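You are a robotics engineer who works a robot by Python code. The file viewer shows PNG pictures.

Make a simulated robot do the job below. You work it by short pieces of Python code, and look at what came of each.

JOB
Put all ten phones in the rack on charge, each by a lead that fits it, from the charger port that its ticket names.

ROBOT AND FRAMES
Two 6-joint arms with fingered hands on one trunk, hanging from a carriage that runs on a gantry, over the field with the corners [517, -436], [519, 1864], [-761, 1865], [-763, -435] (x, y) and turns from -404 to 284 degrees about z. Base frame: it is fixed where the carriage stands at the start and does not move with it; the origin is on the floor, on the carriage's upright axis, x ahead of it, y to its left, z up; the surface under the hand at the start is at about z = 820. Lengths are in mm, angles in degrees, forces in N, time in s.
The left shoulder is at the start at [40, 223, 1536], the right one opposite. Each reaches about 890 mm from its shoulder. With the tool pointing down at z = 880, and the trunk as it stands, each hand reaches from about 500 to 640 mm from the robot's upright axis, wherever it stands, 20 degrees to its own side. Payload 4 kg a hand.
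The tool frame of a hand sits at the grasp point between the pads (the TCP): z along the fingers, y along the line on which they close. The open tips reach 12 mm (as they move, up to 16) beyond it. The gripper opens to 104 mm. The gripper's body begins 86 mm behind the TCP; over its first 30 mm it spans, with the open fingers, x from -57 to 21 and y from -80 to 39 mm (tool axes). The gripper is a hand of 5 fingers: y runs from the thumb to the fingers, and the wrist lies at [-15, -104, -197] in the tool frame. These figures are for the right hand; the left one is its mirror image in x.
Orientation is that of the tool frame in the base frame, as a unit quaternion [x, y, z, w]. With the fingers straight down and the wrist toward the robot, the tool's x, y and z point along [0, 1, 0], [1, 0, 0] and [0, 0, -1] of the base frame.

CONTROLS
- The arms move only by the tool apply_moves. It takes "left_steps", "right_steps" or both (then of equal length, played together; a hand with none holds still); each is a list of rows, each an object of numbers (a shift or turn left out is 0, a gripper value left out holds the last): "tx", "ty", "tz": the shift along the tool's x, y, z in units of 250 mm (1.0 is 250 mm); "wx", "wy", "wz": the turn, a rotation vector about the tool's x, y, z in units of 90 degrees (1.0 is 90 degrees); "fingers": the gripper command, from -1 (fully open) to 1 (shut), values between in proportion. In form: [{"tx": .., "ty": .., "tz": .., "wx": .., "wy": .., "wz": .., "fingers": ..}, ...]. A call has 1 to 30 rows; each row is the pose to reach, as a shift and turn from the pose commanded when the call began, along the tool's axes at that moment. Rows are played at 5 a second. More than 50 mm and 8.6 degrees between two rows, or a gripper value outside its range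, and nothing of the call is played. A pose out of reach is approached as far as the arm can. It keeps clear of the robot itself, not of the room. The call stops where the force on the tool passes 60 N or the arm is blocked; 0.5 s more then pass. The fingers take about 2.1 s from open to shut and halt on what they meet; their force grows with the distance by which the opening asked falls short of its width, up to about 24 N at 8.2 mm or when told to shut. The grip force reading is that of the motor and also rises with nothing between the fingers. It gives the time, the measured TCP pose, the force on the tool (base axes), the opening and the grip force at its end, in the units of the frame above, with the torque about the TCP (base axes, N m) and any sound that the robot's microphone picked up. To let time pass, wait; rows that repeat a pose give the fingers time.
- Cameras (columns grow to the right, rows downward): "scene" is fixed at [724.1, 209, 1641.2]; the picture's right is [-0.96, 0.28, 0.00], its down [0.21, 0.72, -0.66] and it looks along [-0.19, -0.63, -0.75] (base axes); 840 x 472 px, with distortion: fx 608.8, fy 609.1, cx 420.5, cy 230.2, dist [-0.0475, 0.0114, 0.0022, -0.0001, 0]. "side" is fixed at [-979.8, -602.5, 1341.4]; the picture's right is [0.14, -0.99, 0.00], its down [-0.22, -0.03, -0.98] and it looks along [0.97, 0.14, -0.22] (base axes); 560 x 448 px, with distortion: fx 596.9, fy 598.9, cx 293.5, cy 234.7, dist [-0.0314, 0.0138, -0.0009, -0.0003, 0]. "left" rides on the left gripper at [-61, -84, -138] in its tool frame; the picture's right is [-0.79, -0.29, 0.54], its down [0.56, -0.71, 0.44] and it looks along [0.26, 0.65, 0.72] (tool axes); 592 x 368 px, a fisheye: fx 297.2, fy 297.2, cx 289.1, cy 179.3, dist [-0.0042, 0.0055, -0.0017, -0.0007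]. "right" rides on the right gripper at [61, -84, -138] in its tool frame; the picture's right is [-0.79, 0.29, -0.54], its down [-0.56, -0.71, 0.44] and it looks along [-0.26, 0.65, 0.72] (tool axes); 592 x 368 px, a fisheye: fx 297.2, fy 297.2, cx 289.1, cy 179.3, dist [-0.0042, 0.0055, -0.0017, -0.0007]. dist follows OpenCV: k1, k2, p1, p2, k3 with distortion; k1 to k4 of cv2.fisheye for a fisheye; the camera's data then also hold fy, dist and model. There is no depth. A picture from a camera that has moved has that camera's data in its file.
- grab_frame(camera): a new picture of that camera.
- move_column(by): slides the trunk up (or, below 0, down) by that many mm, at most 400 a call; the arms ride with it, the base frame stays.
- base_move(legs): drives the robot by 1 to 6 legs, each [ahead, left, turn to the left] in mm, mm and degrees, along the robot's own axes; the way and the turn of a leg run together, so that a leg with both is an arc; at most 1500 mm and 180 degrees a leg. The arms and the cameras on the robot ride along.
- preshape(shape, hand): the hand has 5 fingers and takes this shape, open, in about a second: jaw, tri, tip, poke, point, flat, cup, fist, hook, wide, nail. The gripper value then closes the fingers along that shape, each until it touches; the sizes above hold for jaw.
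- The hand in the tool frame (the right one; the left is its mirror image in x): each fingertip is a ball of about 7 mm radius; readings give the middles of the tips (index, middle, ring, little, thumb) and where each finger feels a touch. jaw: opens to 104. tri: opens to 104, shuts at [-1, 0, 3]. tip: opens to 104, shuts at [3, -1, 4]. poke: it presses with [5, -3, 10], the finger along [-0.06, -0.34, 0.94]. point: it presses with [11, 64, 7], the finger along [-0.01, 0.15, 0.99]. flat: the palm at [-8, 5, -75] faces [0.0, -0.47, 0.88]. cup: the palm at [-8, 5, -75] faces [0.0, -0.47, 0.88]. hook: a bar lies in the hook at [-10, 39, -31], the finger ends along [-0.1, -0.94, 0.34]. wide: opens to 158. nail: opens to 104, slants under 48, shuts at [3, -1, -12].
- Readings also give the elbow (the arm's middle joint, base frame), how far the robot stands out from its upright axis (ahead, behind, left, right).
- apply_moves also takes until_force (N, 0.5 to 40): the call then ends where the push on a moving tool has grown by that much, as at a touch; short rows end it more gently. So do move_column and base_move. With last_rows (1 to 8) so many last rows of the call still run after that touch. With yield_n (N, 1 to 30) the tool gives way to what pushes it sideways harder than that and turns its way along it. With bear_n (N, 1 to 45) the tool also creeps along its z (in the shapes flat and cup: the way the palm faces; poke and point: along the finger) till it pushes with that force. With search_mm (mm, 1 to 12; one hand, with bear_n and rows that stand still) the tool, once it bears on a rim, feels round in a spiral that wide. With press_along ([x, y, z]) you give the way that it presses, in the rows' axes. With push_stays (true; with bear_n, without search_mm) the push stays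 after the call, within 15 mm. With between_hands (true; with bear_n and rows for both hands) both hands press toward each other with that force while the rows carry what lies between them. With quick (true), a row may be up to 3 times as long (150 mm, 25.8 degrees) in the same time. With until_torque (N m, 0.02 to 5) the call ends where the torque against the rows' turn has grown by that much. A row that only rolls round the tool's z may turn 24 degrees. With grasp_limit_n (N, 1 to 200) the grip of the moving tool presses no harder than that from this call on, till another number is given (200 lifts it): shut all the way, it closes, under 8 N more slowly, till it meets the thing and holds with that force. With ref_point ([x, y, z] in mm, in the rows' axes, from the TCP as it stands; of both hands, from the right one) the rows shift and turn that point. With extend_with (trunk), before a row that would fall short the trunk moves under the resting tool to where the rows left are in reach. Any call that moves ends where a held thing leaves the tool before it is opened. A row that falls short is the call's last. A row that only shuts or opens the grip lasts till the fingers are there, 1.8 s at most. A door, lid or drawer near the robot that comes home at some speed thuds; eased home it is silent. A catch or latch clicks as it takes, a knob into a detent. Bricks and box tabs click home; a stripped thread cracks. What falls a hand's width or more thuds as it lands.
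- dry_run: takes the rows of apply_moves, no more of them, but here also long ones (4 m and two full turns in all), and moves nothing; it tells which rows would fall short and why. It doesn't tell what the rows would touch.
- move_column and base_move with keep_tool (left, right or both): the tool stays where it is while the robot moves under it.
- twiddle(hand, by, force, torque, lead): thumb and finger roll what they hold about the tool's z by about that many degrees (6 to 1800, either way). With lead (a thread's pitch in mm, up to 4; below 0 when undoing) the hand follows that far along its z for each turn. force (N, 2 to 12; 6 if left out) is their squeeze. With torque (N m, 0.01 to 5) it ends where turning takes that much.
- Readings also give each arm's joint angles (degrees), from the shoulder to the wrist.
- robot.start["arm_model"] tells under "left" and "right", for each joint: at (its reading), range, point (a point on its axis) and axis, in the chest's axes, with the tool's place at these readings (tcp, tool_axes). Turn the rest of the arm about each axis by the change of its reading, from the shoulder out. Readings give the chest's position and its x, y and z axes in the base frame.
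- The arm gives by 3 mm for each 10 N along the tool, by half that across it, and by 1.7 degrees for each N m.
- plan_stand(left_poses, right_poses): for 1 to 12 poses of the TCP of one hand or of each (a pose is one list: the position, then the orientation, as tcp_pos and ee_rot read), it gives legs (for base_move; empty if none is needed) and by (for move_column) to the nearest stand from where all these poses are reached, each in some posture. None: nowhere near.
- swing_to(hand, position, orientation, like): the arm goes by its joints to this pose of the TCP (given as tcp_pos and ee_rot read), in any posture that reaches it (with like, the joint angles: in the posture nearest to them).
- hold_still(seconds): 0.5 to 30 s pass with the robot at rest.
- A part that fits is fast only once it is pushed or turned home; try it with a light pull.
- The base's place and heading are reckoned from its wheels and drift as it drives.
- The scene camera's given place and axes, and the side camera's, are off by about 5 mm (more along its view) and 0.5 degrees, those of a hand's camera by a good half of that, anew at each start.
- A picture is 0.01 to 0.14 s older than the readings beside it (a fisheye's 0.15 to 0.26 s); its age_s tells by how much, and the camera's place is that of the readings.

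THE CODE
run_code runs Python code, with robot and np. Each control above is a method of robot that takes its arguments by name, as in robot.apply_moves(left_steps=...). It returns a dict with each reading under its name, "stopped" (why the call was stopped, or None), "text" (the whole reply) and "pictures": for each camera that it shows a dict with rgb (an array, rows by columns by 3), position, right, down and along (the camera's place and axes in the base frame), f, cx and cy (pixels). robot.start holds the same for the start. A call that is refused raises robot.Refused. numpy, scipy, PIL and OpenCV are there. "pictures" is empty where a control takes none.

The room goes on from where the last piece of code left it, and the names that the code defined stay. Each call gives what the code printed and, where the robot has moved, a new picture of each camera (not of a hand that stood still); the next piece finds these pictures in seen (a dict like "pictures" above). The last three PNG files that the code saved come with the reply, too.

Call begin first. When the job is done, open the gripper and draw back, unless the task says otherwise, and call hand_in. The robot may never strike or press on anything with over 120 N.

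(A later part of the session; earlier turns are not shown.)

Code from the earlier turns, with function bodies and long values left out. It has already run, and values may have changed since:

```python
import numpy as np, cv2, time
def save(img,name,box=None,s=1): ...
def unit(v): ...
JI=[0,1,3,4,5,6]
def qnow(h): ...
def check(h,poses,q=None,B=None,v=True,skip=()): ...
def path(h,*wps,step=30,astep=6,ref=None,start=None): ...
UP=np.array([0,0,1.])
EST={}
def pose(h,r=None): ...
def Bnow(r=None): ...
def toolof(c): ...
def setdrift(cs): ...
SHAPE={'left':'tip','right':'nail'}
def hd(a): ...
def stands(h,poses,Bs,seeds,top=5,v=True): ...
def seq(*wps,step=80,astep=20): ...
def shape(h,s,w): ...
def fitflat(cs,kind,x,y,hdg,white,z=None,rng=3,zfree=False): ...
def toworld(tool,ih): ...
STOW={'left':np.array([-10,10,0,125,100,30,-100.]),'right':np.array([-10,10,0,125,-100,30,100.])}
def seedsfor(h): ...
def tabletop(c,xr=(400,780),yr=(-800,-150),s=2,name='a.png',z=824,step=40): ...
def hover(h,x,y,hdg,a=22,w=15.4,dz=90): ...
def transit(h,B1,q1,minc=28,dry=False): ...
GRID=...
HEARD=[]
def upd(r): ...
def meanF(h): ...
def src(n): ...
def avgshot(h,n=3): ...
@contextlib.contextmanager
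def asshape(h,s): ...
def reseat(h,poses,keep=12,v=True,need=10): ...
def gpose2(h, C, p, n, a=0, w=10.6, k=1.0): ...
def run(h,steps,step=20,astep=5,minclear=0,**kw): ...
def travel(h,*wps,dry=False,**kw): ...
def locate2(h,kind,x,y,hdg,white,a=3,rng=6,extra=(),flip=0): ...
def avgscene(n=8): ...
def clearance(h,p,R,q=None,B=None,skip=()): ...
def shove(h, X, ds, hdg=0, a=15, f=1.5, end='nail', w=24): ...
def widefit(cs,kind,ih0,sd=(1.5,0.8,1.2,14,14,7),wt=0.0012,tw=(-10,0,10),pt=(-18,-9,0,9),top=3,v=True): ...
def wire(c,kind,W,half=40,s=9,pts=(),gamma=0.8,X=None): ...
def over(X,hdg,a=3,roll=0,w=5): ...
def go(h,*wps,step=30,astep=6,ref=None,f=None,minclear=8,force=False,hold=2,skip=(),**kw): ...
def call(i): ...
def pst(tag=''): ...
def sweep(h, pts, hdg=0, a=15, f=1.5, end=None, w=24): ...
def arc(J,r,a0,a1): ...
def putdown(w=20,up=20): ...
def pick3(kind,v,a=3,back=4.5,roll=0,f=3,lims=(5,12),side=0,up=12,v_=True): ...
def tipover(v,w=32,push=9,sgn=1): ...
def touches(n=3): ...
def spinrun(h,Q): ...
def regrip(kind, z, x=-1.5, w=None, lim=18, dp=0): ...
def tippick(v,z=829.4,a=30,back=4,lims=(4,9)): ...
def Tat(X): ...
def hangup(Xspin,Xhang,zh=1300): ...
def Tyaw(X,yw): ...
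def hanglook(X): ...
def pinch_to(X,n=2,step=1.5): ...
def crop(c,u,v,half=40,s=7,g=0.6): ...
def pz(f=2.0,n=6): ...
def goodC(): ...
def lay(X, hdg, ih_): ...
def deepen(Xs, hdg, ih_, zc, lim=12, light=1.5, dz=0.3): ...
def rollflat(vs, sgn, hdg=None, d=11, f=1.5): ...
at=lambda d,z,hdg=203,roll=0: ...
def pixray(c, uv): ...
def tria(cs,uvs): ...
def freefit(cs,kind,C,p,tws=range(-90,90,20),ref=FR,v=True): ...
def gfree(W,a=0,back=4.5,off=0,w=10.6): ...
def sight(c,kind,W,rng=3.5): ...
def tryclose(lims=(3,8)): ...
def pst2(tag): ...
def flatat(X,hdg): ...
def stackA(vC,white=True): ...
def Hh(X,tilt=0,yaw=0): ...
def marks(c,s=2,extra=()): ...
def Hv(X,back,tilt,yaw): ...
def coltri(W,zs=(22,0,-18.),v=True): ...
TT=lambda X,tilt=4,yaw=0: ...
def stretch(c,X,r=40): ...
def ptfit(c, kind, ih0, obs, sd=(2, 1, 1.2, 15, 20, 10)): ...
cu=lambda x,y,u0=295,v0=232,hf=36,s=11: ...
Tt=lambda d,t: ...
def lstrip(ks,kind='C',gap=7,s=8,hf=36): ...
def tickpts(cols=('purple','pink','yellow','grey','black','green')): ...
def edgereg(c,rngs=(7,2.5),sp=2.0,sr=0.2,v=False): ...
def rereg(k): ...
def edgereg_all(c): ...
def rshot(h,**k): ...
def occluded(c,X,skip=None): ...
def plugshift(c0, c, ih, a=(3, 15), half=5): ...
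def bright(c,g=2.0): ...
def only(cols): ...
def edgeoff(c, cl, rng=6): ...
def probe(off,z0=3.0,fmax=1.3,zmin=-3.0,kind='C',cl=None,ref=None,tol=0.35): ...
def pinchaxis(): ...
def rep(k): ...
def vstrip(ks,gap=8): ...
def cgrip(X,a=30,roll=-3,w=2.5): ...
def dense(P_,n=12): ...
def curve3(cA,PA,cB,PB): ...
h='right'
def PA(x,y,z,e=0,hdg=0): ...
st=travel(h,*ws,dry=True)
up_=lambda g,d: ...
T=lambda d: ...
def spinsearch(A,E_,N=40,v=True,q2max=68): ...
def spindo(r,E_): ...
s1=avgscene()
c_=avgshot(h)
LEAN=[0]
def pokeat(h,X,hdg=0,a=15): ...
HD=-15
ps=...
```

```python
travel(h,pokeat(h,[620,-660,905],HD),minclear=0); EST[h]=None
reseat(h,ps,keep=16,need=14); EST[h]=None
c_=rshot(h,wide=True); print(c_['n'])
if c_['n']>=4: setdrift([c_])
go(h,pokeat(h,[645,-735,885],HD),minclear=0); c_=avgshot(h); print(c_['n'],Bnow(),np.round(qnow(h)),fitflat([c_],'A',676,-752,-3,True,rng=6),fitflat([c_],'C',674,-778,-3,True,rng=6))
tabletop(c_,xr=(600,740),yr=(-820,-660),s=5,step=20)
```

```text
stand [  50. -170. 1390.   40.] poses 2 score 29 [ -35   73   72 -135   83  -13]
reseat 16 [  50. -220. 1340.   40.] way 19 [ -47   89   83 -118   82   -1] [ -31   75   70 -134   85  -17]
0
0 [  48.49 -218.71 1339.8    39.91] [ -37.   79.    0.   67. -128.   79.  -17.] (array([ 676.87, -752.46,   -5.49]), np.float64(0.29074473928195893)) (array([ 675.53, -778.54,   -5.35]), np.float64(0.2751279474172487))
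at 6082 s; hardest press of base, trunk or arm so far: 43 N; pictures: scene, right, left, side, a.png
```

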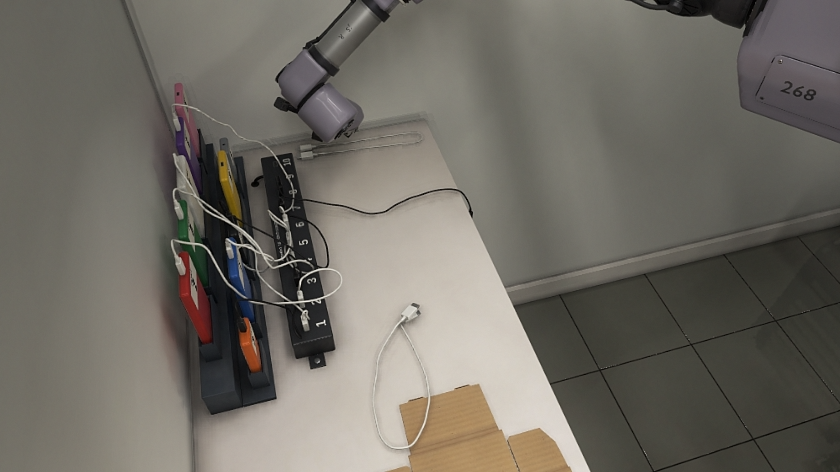

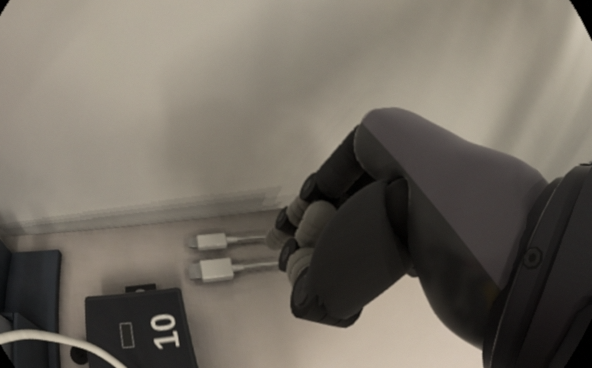

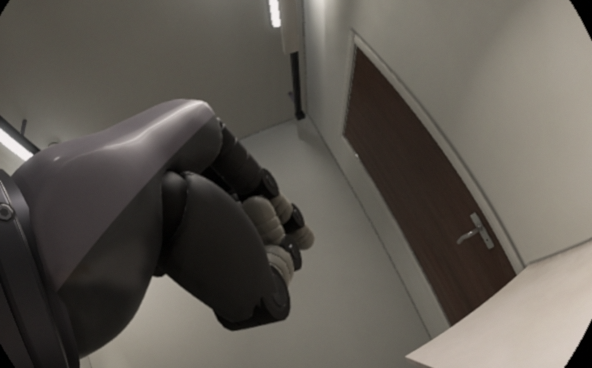

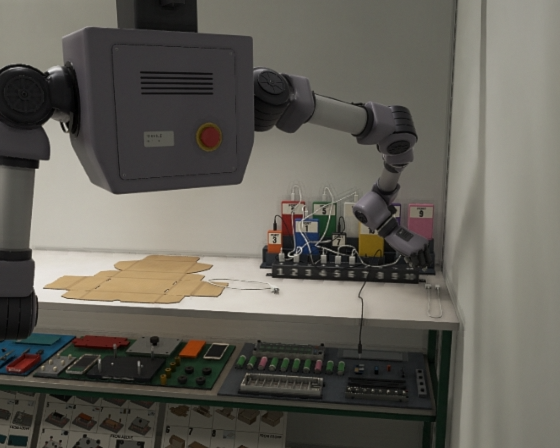

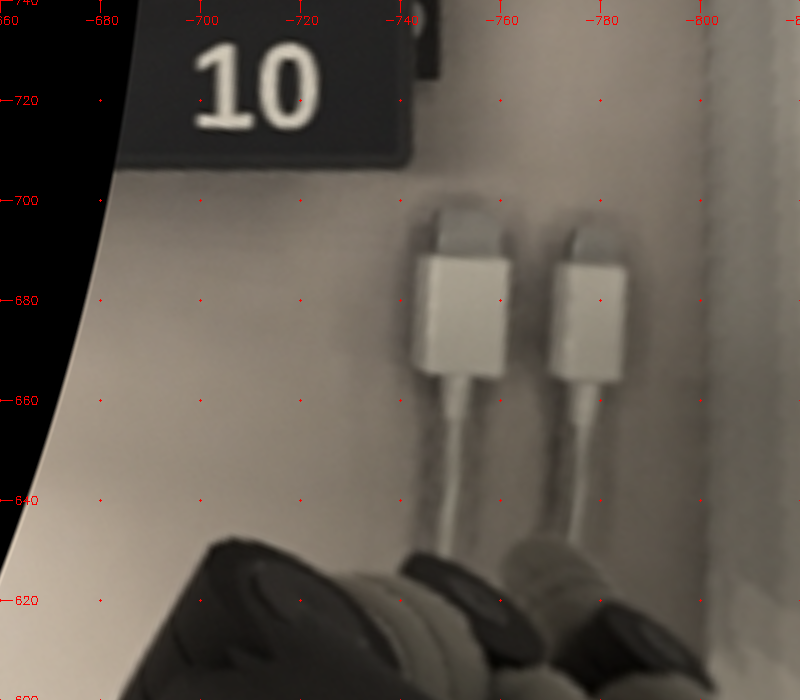

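```python
cs=shove(h,(654,-763.5),[(-8,56)],hdg=HD,end=None); LEAN[0]=0
print(HEARD[-1]); p_,R_=pose(h); go(h,pokeat(h,[640,-695,885],0),minclear=0); shape(h,'nail',25); EST[h]=None
c_=avgshot(h); print(c_['n']); tabletop(c_,xr=(580,730),yr=(-800,-640),s=5,step=20)
```

```text
on [ 653.  -767.6  827.2] [-0.46  0.21  2.96] 0
 at [ 645.5 -711.   828.3] [-0.5   0.51  3.71]
(6016.6, 'heard: snap')
Traceback (most recent call last):
  File "code629", line 2, in <module>
    print(HEARD[-1]); p_,R_=pose(h); go(h,pokeat(h,[640,-695,885],0),minclear=0); shape(h,'nail',25); EST[h]=None
                                     ~~^^^^^^^^^^^^^^^^^^^^^^^^^^^^^^^^^^^^^^^^^
  File "code295", line 10, in go
    if not force and (o['bad'] or o['clear'][0]<min(minclear,c0-0.5) or o['jump']>45): raise RuntimeError('path refused %s'%o)
                                                                                       ^^^^^^^^^^^^^^^^^^^^^^^^^^^^^^^^^^^^^^^
RuntimeError: path refused {'n': 4, 'bad': (1, 6), 'margin': 0, 'jump': 26, 'clear': (58.1, 'wally', 5, 3), 'q': array([ -41.,   79.,    0.,   77., -121.,   66.,  -25.])}
at 6097 s; hardest press of base, trunk or arm so far: 43 N; pictures: scene, right, side
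```

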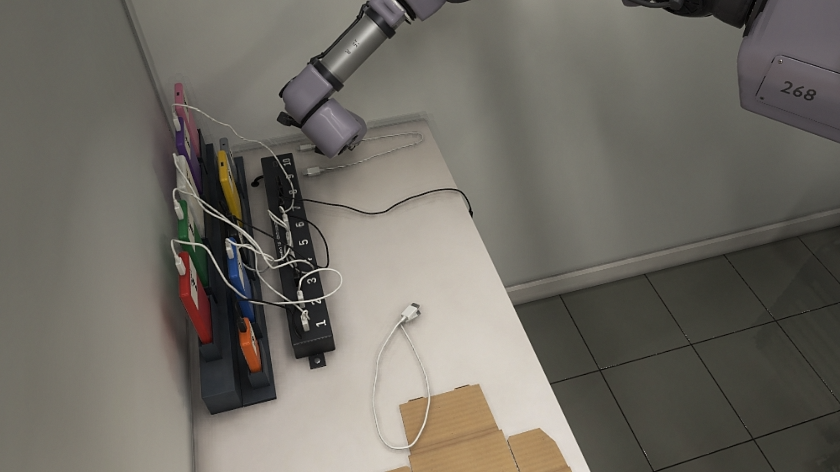

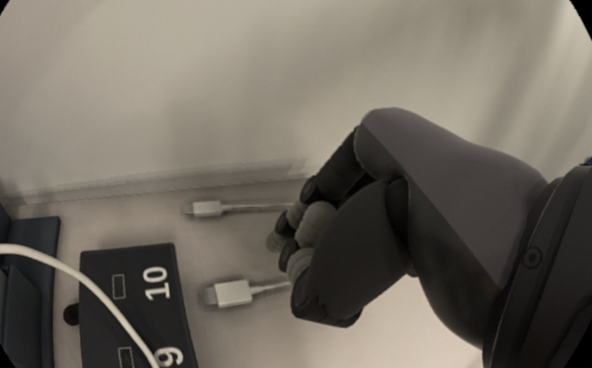

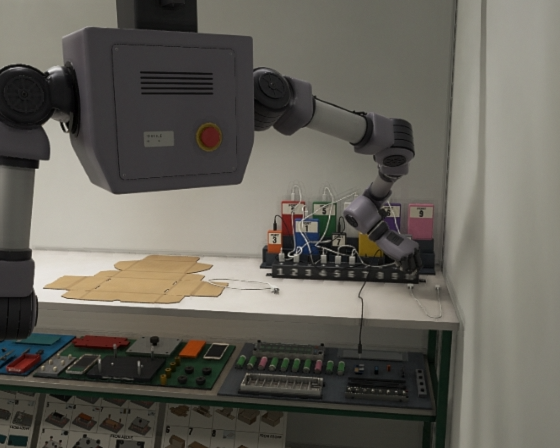

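```python
EST[h]=None; c_=avgshot(h); vA,s_=fitflat([c_],'A',670,-703,0,True,rng=8); print(vA,s_)
shape(h,'nail',25); EST[h]=None
g1=over((vA[0]-22,vA[1],875),vA[2]); travel(h,g1,minclear=0)
ps=seq(g1,over((vA[0]-5,vA[1],828),vA[2]),over((vA[0]-30,vA[1]+10,900),vA[2]+10)); reseat(h,ps,keep=16,need=14); EST[h]=None
c_=rshot(h,wide=True); print(c_['n'],Bnow(),np.round(qnow(h)))
if c_['n']>=4: setdrift([c_])
c_=avgshot(h); print(c_['n'],fitflat([c_],'A',*vA,True,rng=6)); tabletop(c_,xr=(580,730),yr=(-800,-640),s=5,step=20)
```

```text
[ 671.58 -701.06   -3.1 ] 0.29771370434602273
  stand None poses 2 score 32 [ -34   78   60 -116   73  -49]
reseat 22 [   0. -320. 1390.   50.] way 18 [ -23   67   52 -126   78  -46] [ -40   77   65 -116   70  -42]
0 [   2.82 -318.42 1389.8    50.34] [ -24.   67.    0.   53. -126.   78.  -46.]
0 (array([ 669.78, -701.31,   -3.13]), np.float64(0.24612685910379828))
at 6110 s; hardest press of base, trunk or arm so far: 43 N; pictures: scene, right, left, side, a.png
```

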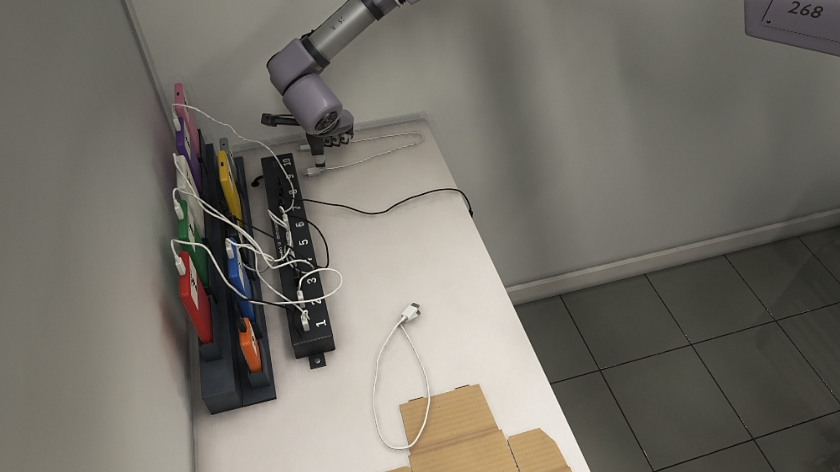

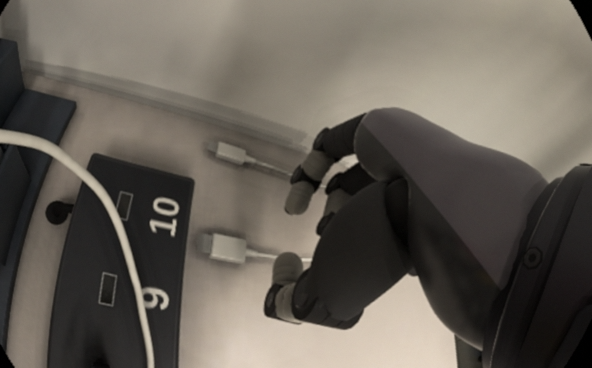

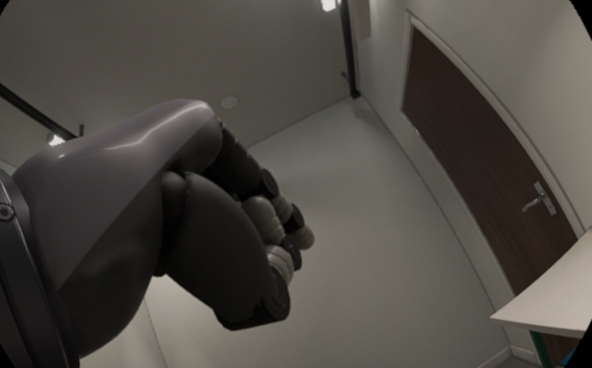

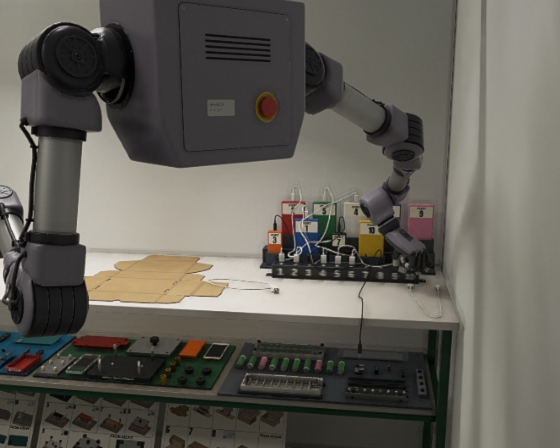

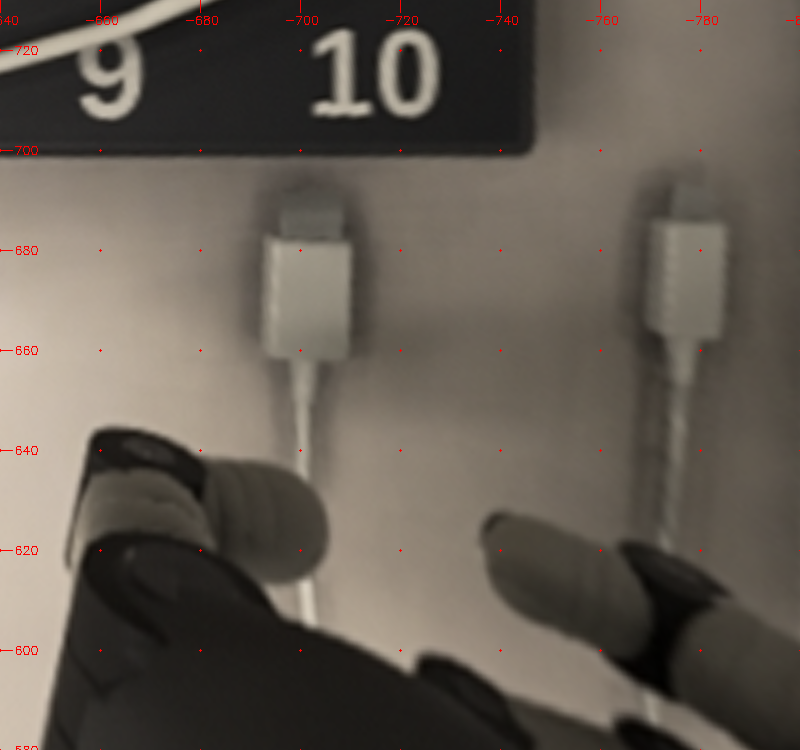

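```python
v,c_=locate2(h,'A',669.8,-701.3,-3,True,rng=3); im0=wire(c_,'A',c_['W'][1:],45,6,gamma=0.8)
ih,cs=pick3('A',v,a=3,back=3.0,roll=-1,f=5,lims=(5,10))
if ih is not None:
    i2=widefit([cs[2]],'A',ih,sd=(1.2,0.8,0.8,6,4,5),pt=(0,),tw=(-6,0,6)); print(ih,i2); save(np.hstack([im0,wire(cs[2],'A',toworld(toolof(cs[2]),i2),45,6,gamma=0.8)]),'a.png')
```

```text
flat [ 669.53 -699.79   -3.09] 0.313 n 0
roll -1 f 5 down True True | [ 3.9  5.8 -9.8] [  0.9  -9.7 -12.7] 10.5 [[7.5, 10.1, -11.3], [0.4, -14.8, -13.9]]
 wide [(0.223, [0.6, -0.1, -0.1, -3.1, 7.3, -1.3])]
(array([  4.45,  -4.31, -10.05]), array([ 0.97, -0.25,  0.06]), array([ 0.06,  0.01, -1.  ])) (array([ 5.04, -4.37, -9.8 ]), array([ 0.96, -0.22,  0.18]), array([ 0.17, -0.08, -0.98]))
at 6125 s; hardest press of base, trunk or arm so far: 43 N; pictures: scene, right, side, a.png
```

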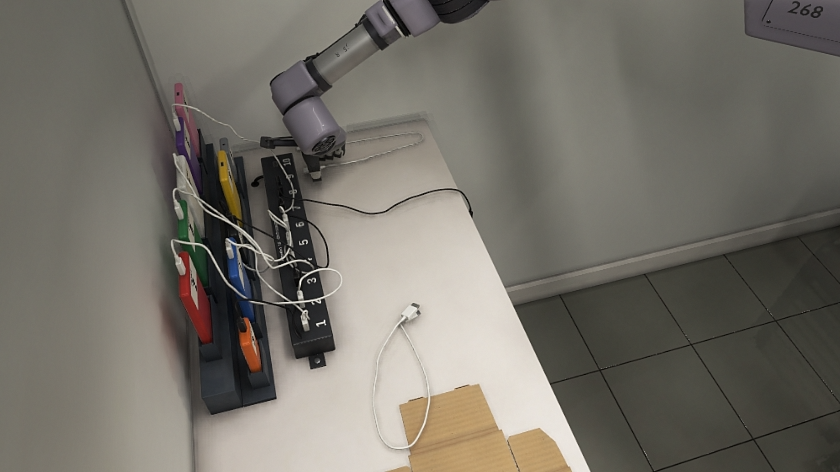

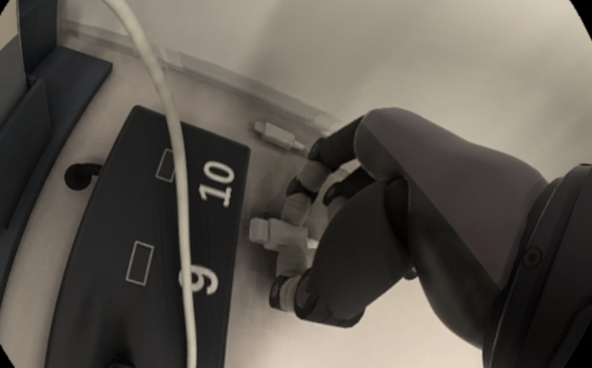

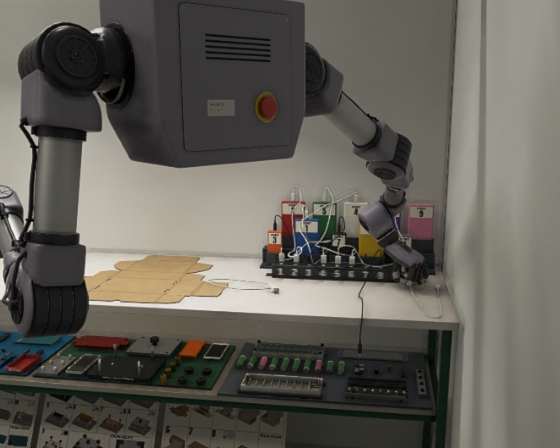

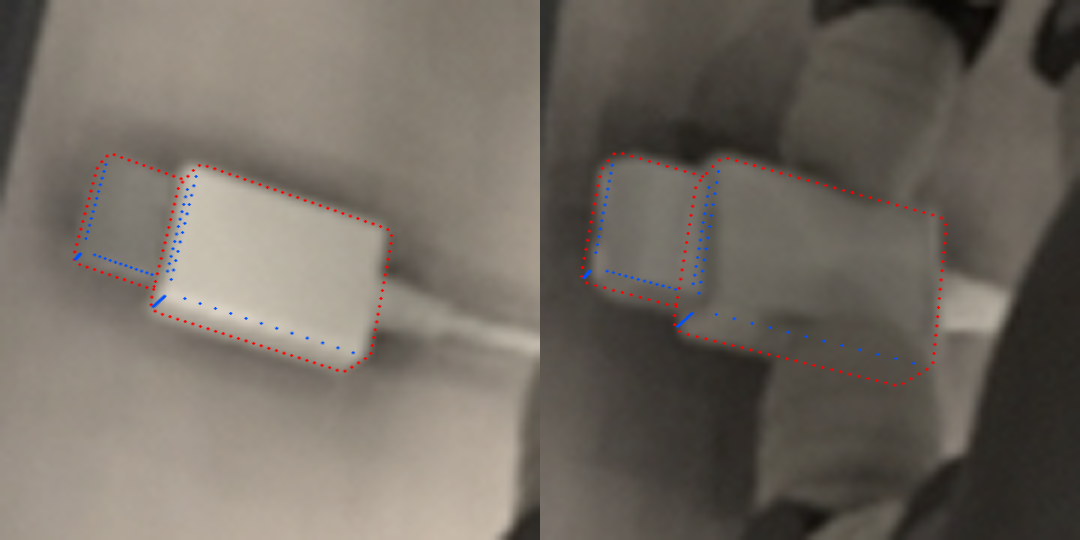

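```python
ih=(0.5*(ih[0]+i2[0]),unit(ih[1]+i2[1]),unit(ih[2]+i2[2]))
print(GRID['left'].min(0),GRID['left'].max(0),len(GRID['left']))
for hd_ in (105,120,135,150):
    with asshape('left','nail'): g=gpose2('left',(590,-640,828),hd(hd_),UP,3,15)
    ps=[(g[0]+[0,0,60]-22*hd(hd_),g[1]),g,(g[0]+[0,0,150],g[1])]
    out=stands('left',ps,GRID['left'],[np.array([0,20,0,70,-70,-70,30.])]+list(seedsfor('left')),v=False)
    print(hd_,len(out),[(round(o[0]),o[1].tolist(),np.round(o[5][JI]).astype(int).tolist()) for o in out[:1]+[o for o in out if o[5][5]<0][:2]], clearance(h,*flatat((590,-640,824),hd_))[:3])
tabletop(avgscene(),xr=(400,780),yr=(-820,-460),s=2.5,step=40)
```

```text
[ -50. -420. 1340. -130.] [ 200.   80. 1590.   10.] 4608
105 906 [(49, [200.0, -220.0, 1490.0, -100.0], [0, 38, 70, 78, -65, -78]), (49, [200.0, -220.0, 1490.0, -100.0], [0, 38, 70, 78, -65, -78]), (49, [200.0, -220.0, 1490.0, -100.0], [0, 38, 70, 78, -65, -78])] (7.4, 'table', 10)
120 1136 [(52, [150.0, -170.0, 1440.0, -100.0], [3, 45, 68, 81, -60, -65]), (52, [150.0, -170.0, 1440.0, -100.0], [3, 45, 68, 81, -60, -65]), (52, [150.0, -170.0, 1440.0, -100.0], [3, 45, 68, 81, -60, -65])] (7.4, 'table', 10)
135 1561 [(54, [100.0, -120.0, 1390.0, -100.0], [8, 49, 64, 79, -58, -52]), (54, [100.0, -120.0, 1390.0, -100.0], [8, 49, 64, 79, -58, -52]), (54, [100.0, -120.0, 1390.0, -100.0], [8, 49, 64, 79, -58, -52])] (7.4, 'table', 10)
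150 1945 [(55, [50.0, -170.0, 1390.0, -90.0], [12, 43, 66, 68, -57, -41]), (55, [50.0, -170.0, 1390.0, -90.0], [12, 43, 66, 68, -57, -41]), (55, [50.0, -170.0, 1390.0, -90.0], [12, 43, 66, 68, -57, -41])] (1.3, 'wally', 3)
at 6125 s; hardest press of base, trunk or arm so far: 43 N; pictures: a.png
```

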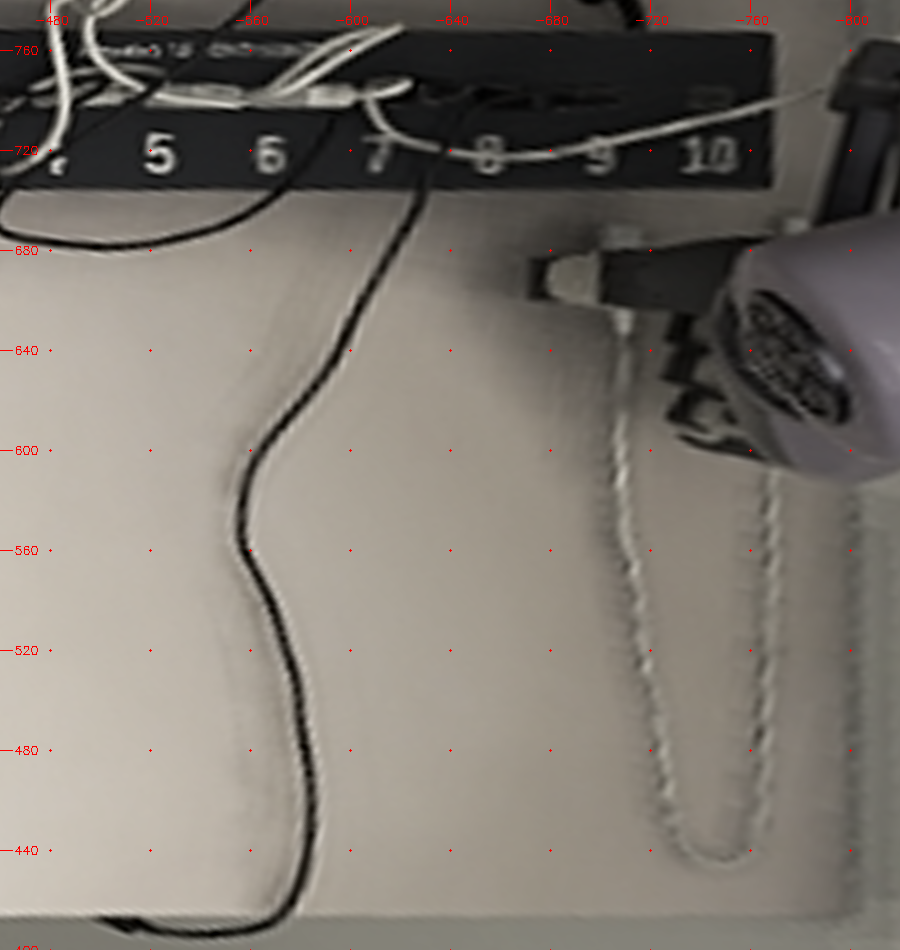

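```python
ws=[PA(660,-695,890,0,0),PA(645,-680,930,0,30),PA(630,-670,930,0,75),PA(625,-675,905,0,112),PA(608,-660,860,0,115)]
st=travel(h,*ws,dry=True); run(h,st,step=12); upd(robot.hold_still(seconds=1)); print(*touches(2),meanF(h),HEARD[-1],Bnow(),np.round(qnow(h)))
s1=avgscene(); tabletop(s1,xr=(400,780),yr=(-820,-460),s=2.5,step=40)
```

```text
stand [  50. -320. 1440.   50.] poses 2 score 15 [ -51   76   75 -127   57  -33]
  stand [ -50. -370. 1540.   60.] poses 4 score 17 [ -42   59   53 -145   17  -84]
Traceback (most recent call last):
  File "code633", line 2, in <module>
    st=travel(h,*ws,dry=True); run(h,st,step=12); upd(robot.hold_still(seconds=1)); print(*touches(2),meanF(h),HEARD[-1],Bnow(),np.round(qnow(h)))
  File "code157", line 32, in travel
    steps,q,B=plan(h,seq(pose(h),*wps,step=60,astep=15),qnow(h),Bnow())
              ~~~~^^^^^^^^^^^^^^^^^^^^^^^^^^^^^^^^^^^^^^^^^^^^^^^^^^^^^
  File "code157", line 22, in plan
    if not hit: raise RuntimeError('plan stuck, %d left, q %s'%(n,np.round(q)))
                ^^^^^^^^^^^^^^^^^^^^^^^^^^^^^^^^^^^^^^^^^^^^^^^^^^^^^^^^^^^^^^^
RuntimeError: plan stuck, 4 left, q [ -42.   59.    0.   53. -145.   17.  -84.]
at 6125 s; hardest press of base, trunk or arm so far: 43 N; pictures: none, as the robot has not moved
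```

```python
ws=[PA(660,-695,890,0,0),PA(640,-680,925,0,20),PA(610,-670,925,0,60),PA(610,-675,905,0,108),PA(604,-660,860,0,112),flatat((600,-650,824),112)]
for a,b in ((0,6),(1,6),(2,6),(3,6),(0,3),(0,2)):
    ps=seq(*ws[a:b],step=60,astep=15); sd=[qnow(h),np.array([-20,50,0,80,-140,50,-120.]),np.array([-20,50,0,80,-100,50,-120.])]
    out=[o for o in stands(h,ps,GRID[h],sd,v=False) if o[5][5]>0]; print(a,b,len(out),[(round(o[0]),o[1].tolist(),np.round(o[5][JI]).astype(int).tolist(),np.round(o[6][JI]).astype(int).tolist()) for o in out[:1]])
```

```text
0 6 0 []
1 6 3 [(-66, [50.0, -370.0, 1390.0, 30.0], [-5, 54, 93, -160, 97, -63], [-25, 53, 76, -119, 22, -171])]
2 6 24 [(-66, [50.0, -370.0, 1390.0, 30.0], [-27, 71, 104, -154, 66, -74], [-25, 53, 76, -119, 22, -171])]
3 6 202 [(37, [200.0, -120.0, 1340.0, -20.0], [27, 32, 57, -123, 67, 135], [25, 27, 48, -121, 60, 122])]
0 3 260 [(14, [50.0, -170.0, 1490.0, 40.0], [0, 54, 20, -148, 52, -73], [-52, 69, 63, -148, 17, -72])]
0 2 1320 [(22, [0.0, -270.0, 1490.0, 50.0], [-8, 55, 27, -142, 58, -63], [-36, 65, 57, -134, 52, -55])]
at 6125 s; hardest press of base, trunk or arm so far: 43 N; pictures: none, as the robot has not moved
```

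```python
for hd_ in (-45,-70,-90,-120):
    with asshape('left','nail'): g=gpose2('left',(570,-665,828),hd(hd_),UP,3,15); cl=clearance('left',*g,skip=('hand',))[:3]; cl2=clearance('left',g[0]+[0,0,100],g[1],skip=('hand',))[:3]
    ps=[(g[0]+[0,0,60]-22*hd(hd_),g[1]),g,(g[0]+[0,0,150],g[1])]
    out=stands('left',ps,GRID['left'],[np.array([0,20,0,70,-70,-70,30.])]+list(seedsfor('left')),v=False)
    print(hd_,cl,cl2,len(out),[(round(o[0]),o[1].tolist(),np.round(o[5][JI]).astype(int).tolist()) for o in out[:1]+[o for o in out if o[5][5]<0][:1]])
    ps=seq(PA(640,-680,900,0,0),PA(590,-660,900,0,hd_),flatat((570,-665,824),hd_),step=60,astep=15)
    out=stands(h,ps,GRID[h],[qnow(h)],v=False); print('   R',clearance(h,*ps[-1])[:3],len(out),[(round(o[0]),o[1].tolist(),np.round(o[5][JI]).astype(int).tolist(),np.round(o[6][JI]).astype(int).tolist()) for o in out[:1]])
```

```text
-45 (0.9, 'wally', 4) (0.9, 'wally', 4) 299 [(25, [200.0, -220.0, 1490.0, -130.0], [-25, 50, 69, -129, 89, -8]), (11, [-50.0, -220.0, 1390.0, -110.0], [-8, 52, 68, 37, -100, 153])]
   R (7.4, 'table', 10) 451 [(29, [150.0, -120.0, 1440.0, 30.0], [-35, 69, 66, -134, 60, -50], [-16, 53, 44, -135, 76, -32])]
-70 (8.6, 'table', 10) (11.1, 'wally', 4) 1019 [(27, [-50.0, -220.0, 1440.0, -110.0], [-14, 47, 68, 23, -83, 135]), (27, [-50.0, -220.0, 1440.0, -110.0], [-14, 47, 68, 23, -83, 135])]
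   R (7.4, 'table', 10) 298 [(25, [100.0, -220.0, 1440.0, 40.0], [-41, 70, 71, -130, 64, -37], [-13, 51, 35, -120, 83, -12])]
-90 (8.6, 'table', 10) (32.3, 'wally', 4) 2013 [(33, [0.0, -220.0, 1490.0, -110.0], [-16, 39, 69, 8, -72, 125]), (33, [0.0, -220.0, 1490.0, -110.0], [-16, 39, 69, 8, -72, 125])]
   R (7.4, 'table', 10) 212 [(20, [0.0, -320.0, 1390.0, 50.0], [-45, 80, 69, -114, 66, -34], [-5, 56, 22, -106, 91, 1])]
-120 (8.6, 'table', 10) (79.6, 'wally', 4) 2825 [(44, [-50.0, -70.0, 1340.0, -110.0], [-7, 57, 67, 23, -62, 89]), (44, [-50.0, -70.0, 1340.0, -110.0], [-7, 57, 67, 23, -62, 89])]
   R (7.4, 'table', 10) 146 [(20, [200.0, -170.0, 1440.0, 30.0], [-46, 72, 82, -136, 63, -32], [-11, 50, 22, -98, 85, 7])]
at 6125 s; hardest press of base, trunk or arm so far: 43 N; pictures: none, as the robot has not moved
```

```python
ws=[PA(662,-695,885,0,-5),PA(650,-680,905,0,-40),PA(630,-665,905,0,-85),PA(618,-665,880,0,-110),PA(612,-675,850,0,-110)]
print([clearance(h,*g)[:3] for g in ws])
st=travel(h,*ws,dry=True); run(h,st,step=12); upd(robot.hold_still(seconds=1)); print(*touches(2),meanF(h),HEARD[-1],Bnow(),np.round(qnow(h)))
s1=avgscene(); tabletop(s1,xr=(400,780),yr=(-820,-460),s=2.5,step=40)
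```

```text
[(44.3, 'charger', 10), (57.5, 'charger', 10), (49.2, 'wally', 4), (22.9, 'wally', 4), (12.9, 'wally', 4)]
  stand [  50. -320. 1390.   50.] poses 10 score 18 [-15  59  25 -85  91  15]
[ 4.2  5.8 -9. ] [  1.4  -9.6 -13. ] 10.7 [[7.5, 10.1, -11.3], [-0.3, -15.2, -12.7]] [-0.39 -0.06 -0.45] (6016.6, 'heard: snap') [  48.62 -321.91 1389.     49.93] [-14.  58.   0.  24. -87.  91.  15.]
at 6137 s; hardest press of base, trunk or arm so far: 43 N; pictures: scene, right, left, side, a.png
```

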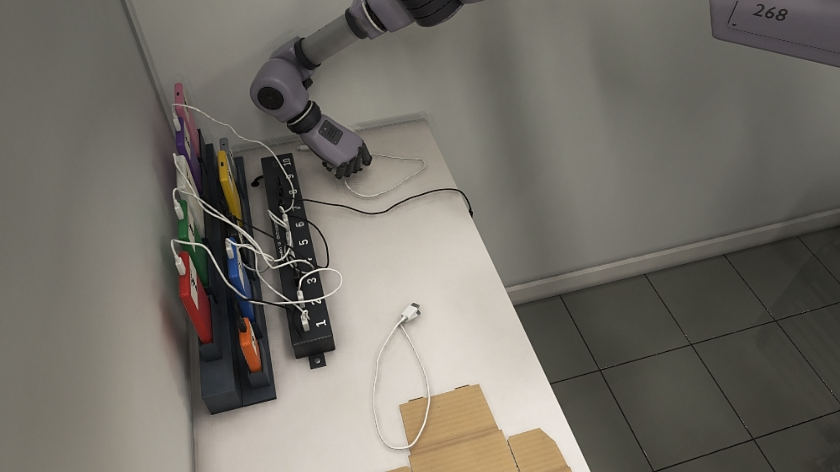

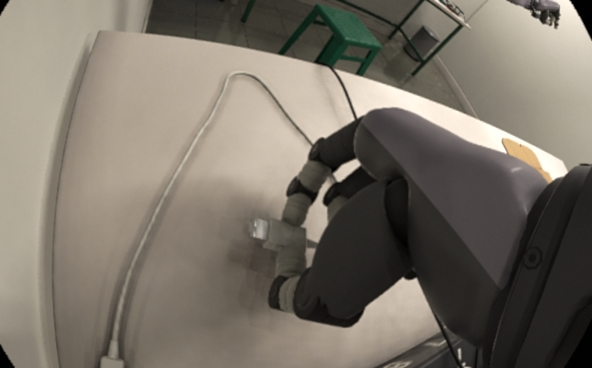

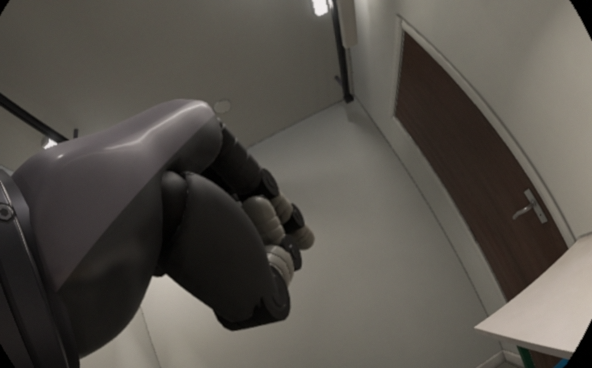

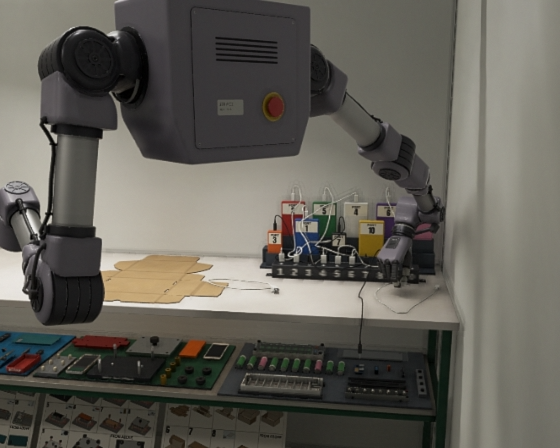

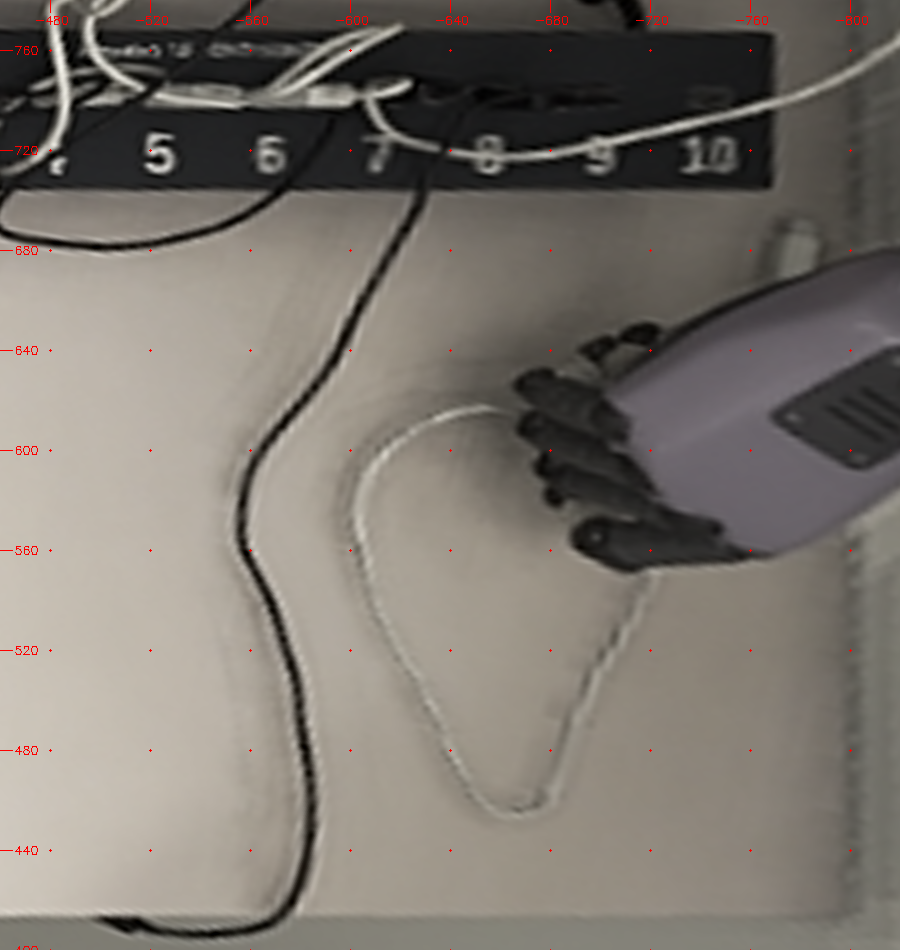

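```python
upd(robot.move_column(by=-35.0,keep_tool=h)); EST[h]=None
go(h,flatat((610,-668,834),-110),step=5,minclear=0); c=rshot(h); go(h,flatat((610,-668,827.5),-110),step=3,minclear=-3,until_force=3)
X=putdown(w=22,up=25); print(X,meanF(h))
p_,R_=pose(h); go(h,(p_-18*hd(-110)+[0,0,15],R_),minclear=0); c_=avgshot(h); v10,s_=fitflat([c_],'A',610,-668,-110,True,rng=6); print(v10,s_,c_['n'])
save(wire(c_,'A',(np.array([v10[0],v10[1],823.6]),hd(v10[2]),UP),60,6,gamma=0.9),'a.png')
```

```text
[ 607.67 -665.46  826.94] [-0.22  0.27  0.13]
[ 609.16 -674.54  -99.96] 0.2170301748884533 0
at 6150 s; hardest press of base, trunk or arm so far: 43 N; pictures: scene, right, left, side, a.png
```

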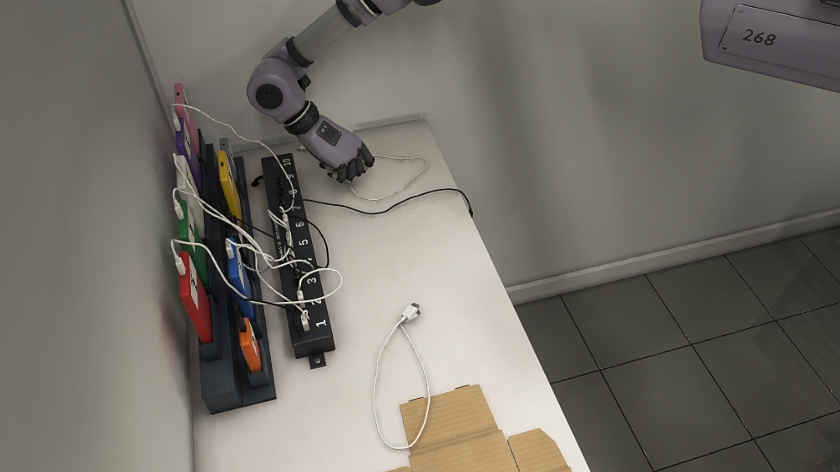

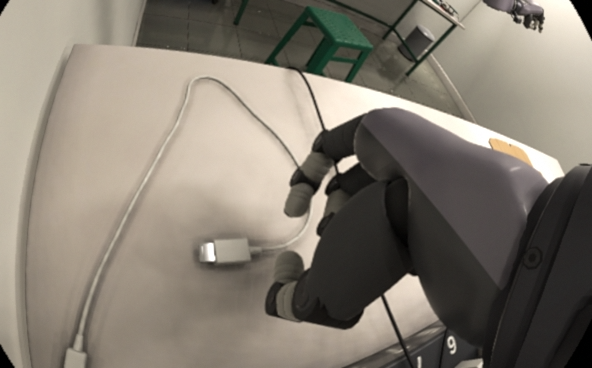

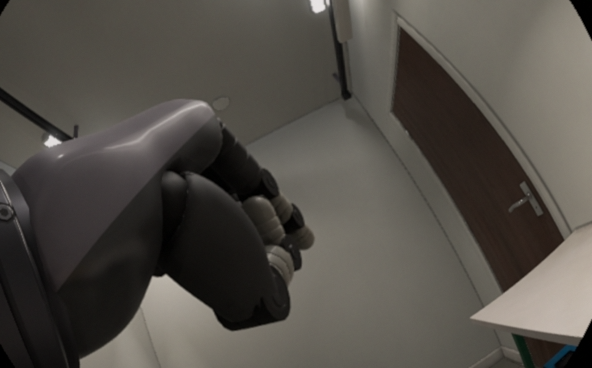

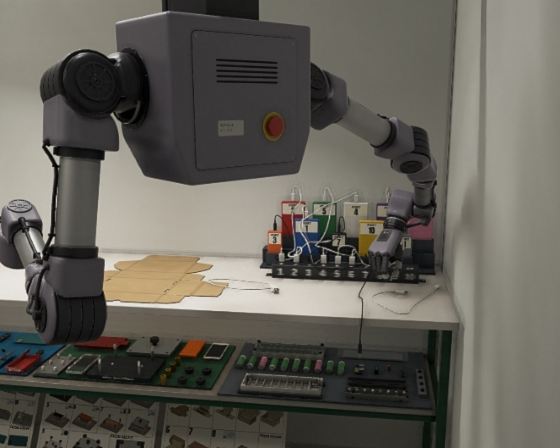

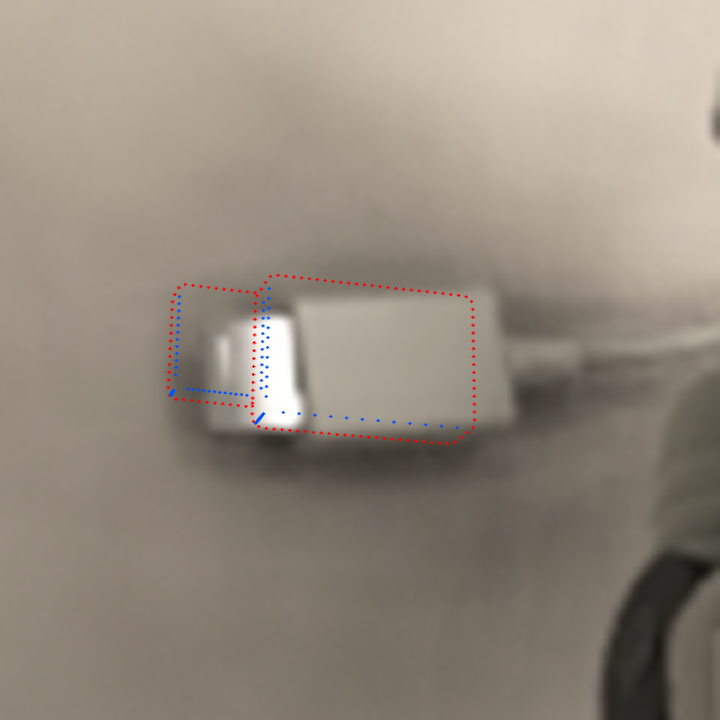

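```python
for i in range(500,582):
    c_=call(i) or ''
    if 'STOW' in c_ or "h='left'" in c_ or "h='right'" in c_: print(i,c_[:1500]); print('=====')
print(STOW); print(src('fitflat'))
```

```text
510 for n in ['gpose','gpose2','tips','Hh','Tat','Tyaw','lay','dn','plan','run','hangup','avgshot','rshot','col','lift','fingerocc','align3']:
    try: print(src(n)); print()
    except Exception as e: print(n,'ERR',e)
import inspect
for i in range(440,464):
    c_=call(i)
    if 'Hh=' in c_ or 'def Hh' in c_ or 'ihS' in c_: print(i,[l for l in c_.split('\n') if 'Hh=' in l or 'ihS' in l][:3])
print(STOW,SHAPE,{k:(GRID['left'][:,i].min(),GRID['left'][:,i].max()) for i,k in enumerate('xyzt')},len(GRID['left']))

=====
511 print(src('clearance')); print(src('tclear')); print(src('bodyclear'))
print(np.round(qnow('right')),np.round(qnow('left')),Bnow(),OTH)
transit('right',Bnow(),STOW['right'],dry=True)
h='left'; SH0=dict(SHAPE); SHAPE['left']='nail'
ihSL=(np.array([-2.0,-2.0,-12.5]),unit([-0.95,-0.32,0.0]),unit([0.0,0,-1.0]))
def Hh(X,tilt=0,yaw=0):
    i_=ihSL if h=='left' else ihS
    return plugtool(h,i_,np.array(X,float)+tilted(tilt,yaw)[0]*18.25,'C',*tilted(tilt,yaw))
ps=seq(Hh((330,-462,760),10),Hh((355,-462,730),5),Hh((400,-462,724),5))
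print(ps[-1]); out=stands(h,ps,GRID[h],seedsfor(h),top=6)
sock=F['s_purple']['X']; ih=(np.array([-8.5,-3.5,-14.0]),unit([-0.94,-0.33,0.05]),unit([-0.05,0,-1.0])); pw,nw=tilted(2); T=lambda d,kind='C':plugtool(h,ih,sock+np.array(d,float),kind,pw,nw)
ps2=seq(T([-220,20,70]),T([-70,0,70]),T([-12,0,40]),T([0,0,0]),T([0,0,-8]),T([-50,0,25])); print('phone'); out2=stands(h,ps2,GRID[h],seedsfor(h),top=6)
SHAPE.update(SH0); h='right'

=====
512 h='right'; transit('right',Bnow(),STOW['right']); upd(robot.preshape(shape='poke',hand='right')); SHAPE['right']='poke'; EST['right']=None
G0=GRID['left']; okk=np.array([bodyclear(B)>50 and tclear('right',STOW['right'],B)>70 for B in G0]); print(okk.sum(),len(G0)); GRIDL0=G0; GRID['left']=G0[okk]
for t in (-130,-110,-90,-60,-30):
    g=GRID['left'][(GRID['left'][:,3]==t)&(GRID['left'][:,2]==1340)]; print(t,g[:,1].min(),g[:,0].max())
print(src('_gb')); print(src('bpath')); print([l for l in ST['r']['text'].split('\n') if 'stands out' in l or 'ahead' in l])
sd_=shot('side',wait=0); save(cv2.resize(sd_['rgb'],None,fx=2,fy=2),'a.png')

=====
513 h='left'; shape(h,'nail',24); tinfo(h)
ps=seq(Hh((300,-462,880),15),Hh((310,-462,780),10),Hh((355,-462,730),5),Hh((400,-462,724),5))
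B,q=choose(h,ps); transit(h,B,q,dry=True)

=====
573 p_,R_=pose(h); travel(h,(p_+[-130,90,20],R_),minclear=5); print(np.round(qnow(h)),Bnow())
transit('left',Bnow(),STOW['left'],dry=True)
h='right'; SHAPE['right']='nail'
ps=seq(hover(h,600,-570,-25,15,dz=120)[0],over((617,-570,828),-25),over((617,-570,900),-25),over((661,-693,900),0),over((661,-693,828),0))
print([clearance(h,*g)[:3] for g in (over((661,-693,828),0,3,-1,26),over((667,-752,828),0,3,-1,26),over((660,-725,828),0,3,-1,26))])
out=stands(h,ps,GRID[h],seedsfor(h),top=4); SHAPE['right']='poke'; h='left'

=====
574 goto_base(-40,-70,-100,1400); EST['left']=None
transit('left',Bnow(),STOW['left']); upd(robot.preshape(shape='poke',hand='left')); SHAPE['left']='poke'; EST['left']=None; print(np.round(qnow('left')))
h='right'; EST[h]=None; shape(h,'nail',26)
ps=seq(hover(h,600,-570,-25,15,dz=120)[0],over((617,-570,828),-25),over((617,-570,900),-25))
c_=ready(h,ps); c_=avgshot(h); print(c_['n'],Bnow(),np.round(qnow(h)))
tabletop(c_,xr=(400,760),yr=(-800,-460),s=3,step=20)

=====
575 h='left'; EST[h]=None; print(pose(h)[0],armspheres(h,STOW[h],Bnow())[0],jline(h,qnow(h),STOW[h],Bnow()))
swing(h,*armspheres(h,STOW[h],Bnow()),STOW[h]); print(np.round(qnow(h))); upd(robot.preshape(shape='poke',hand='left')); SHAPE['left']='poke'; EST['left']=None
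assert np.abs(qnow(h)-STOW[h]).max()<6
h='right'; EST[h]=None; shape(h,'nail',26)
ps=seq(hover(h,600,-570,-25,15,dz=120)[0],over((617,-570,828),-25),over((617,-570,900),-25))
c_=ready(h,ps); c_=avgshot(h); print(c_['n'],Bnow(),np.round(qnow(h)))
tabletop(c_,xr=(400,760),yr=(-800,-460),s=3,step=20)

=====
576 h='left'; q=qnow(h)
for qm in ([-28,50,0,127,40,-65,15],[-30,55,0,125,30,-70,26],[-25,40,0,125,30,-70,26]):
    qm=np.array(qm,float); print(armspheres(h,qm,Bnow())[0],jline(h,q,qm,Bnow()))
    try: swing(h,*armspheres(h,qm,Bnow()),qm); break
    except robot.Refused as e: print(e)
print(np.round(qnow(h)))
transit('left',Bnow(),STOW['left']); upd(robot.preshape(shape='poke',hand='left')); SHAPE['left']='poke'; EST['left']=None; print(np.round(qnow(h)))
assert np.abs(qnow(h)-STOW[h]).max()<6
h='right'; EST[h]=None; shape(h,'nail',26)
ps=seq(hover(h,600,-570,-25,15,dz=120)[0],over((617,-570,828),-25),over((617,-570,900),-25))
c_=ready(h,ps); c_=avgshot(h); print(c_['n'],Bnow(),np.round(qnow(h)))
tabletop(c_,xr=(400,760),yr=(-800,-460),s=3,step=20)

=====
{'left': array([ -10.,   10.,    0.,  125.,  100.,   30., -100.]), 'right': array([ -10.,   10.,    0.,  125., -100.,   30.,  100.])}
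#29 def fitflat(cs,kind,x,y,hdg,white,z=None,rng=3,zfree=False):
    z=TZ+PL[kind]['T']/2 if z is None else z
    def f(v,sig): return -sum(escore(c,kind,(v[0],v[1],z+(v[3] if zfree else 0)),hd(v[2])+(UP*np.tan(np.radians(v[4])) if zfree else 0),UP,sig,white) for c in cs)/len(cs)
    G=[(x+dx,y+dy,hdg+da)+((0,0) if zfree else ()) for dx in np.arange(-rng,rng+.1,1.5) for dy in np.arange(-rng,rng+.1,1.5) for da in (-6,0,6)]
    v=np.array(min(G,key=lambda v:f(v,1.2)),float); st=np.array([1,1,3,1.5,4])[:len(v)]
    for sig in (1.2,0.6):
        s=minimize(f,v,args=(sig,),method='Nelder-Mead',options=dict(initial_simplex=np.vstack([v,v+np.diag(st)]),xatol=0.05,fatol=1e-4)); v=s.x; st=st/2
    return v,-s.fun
at 6150 s; hardest press of base, trunk or arm so far: 43 N; pictures: none, as the robot has not moved
```

```python
p_,R_=pose(h); travel(h,(p_+[-20,30,60],R_),(p_+[-70,110,130],R_),minclear=5); print(np.round(qnow(h)),Bnow())
transit('right',Bnow(),STOW['right']); upd(robot.preshape(shape='poke',hand='right')); SHAPE['right']='poke'; EST['right']=None; print(np.round(qnow('right')))
assert np.abs(qnow('right')-STOW['right']).max()<6
h='left'; EST[h]=None; SHAPE[h]='nail'
ps=seq(hover(h,610,-669,-92,3,dz=110)[0],over((610,-647,866),-92),over((610,-664,828),-92),over((600,-640,1000),-92))
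print([clearance(h,*g)[:3] for g in ps])
out=stands(h,ps,GRID[h],[np.array([0,20,0,70,-70,-70,30.])]+list(seedsfor(h)),top=6); SHAPE[h]='poke'
```

```text
stand [  50. -270. 1390.   40.] poses 3 score 14 [-40  80  70 -61  80  40]
  stand [ 100. -220. 1540.   40.] poses 1 score 29 [-31  59  65 -83  80  38]
Traceback (most recent call last):
  File "code639", line 1, in <module>
    p_,R_=pose(h); travel(h,(p_+[-20,30,60],R_),(p_+[-70,110,130],R_),minclear=5); print(np.round(qnow(h)),Bnow())
                   ~~~~~~^^^^^^^^^^^^^^^^^^^^^^^^^^^^^^^^^^^^^^^^^^^^^^^^^^^^^^^^
  File "code157", line 33, in travel
    if not dry: run(h,steps,**kw)
                ~~~^^^^^^^^^^^^^^
  File "code157", line 29, in run
    r=go(h,*ps,step=step,astep=astep,minclear=minclear,**kw)
  File "code295", line 10, in go
    if not force and (o['bad'] or o['clear'][0]<min(minclear,c0-0.5) or o['jump']>45): raise RuntimeError('path refused %s'%o)
                                                                                       ^^^^^^^^^^^^^^^^^^^^^^^^^^^^^^^^^^^^^^^
RuntimeError: path refused {'n': 7, 'bad': (6, 2), 'margin': 16, 'jump': 14, 'clear': (28.7, 'wally', 22, 5), 'q': array([-47.,  85.,   0.,  70., -53.,  76.,  37.])}
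at 6155 s; hardest press of base, trunk or arm so far: 43 N; pictures: scene, left, side
```

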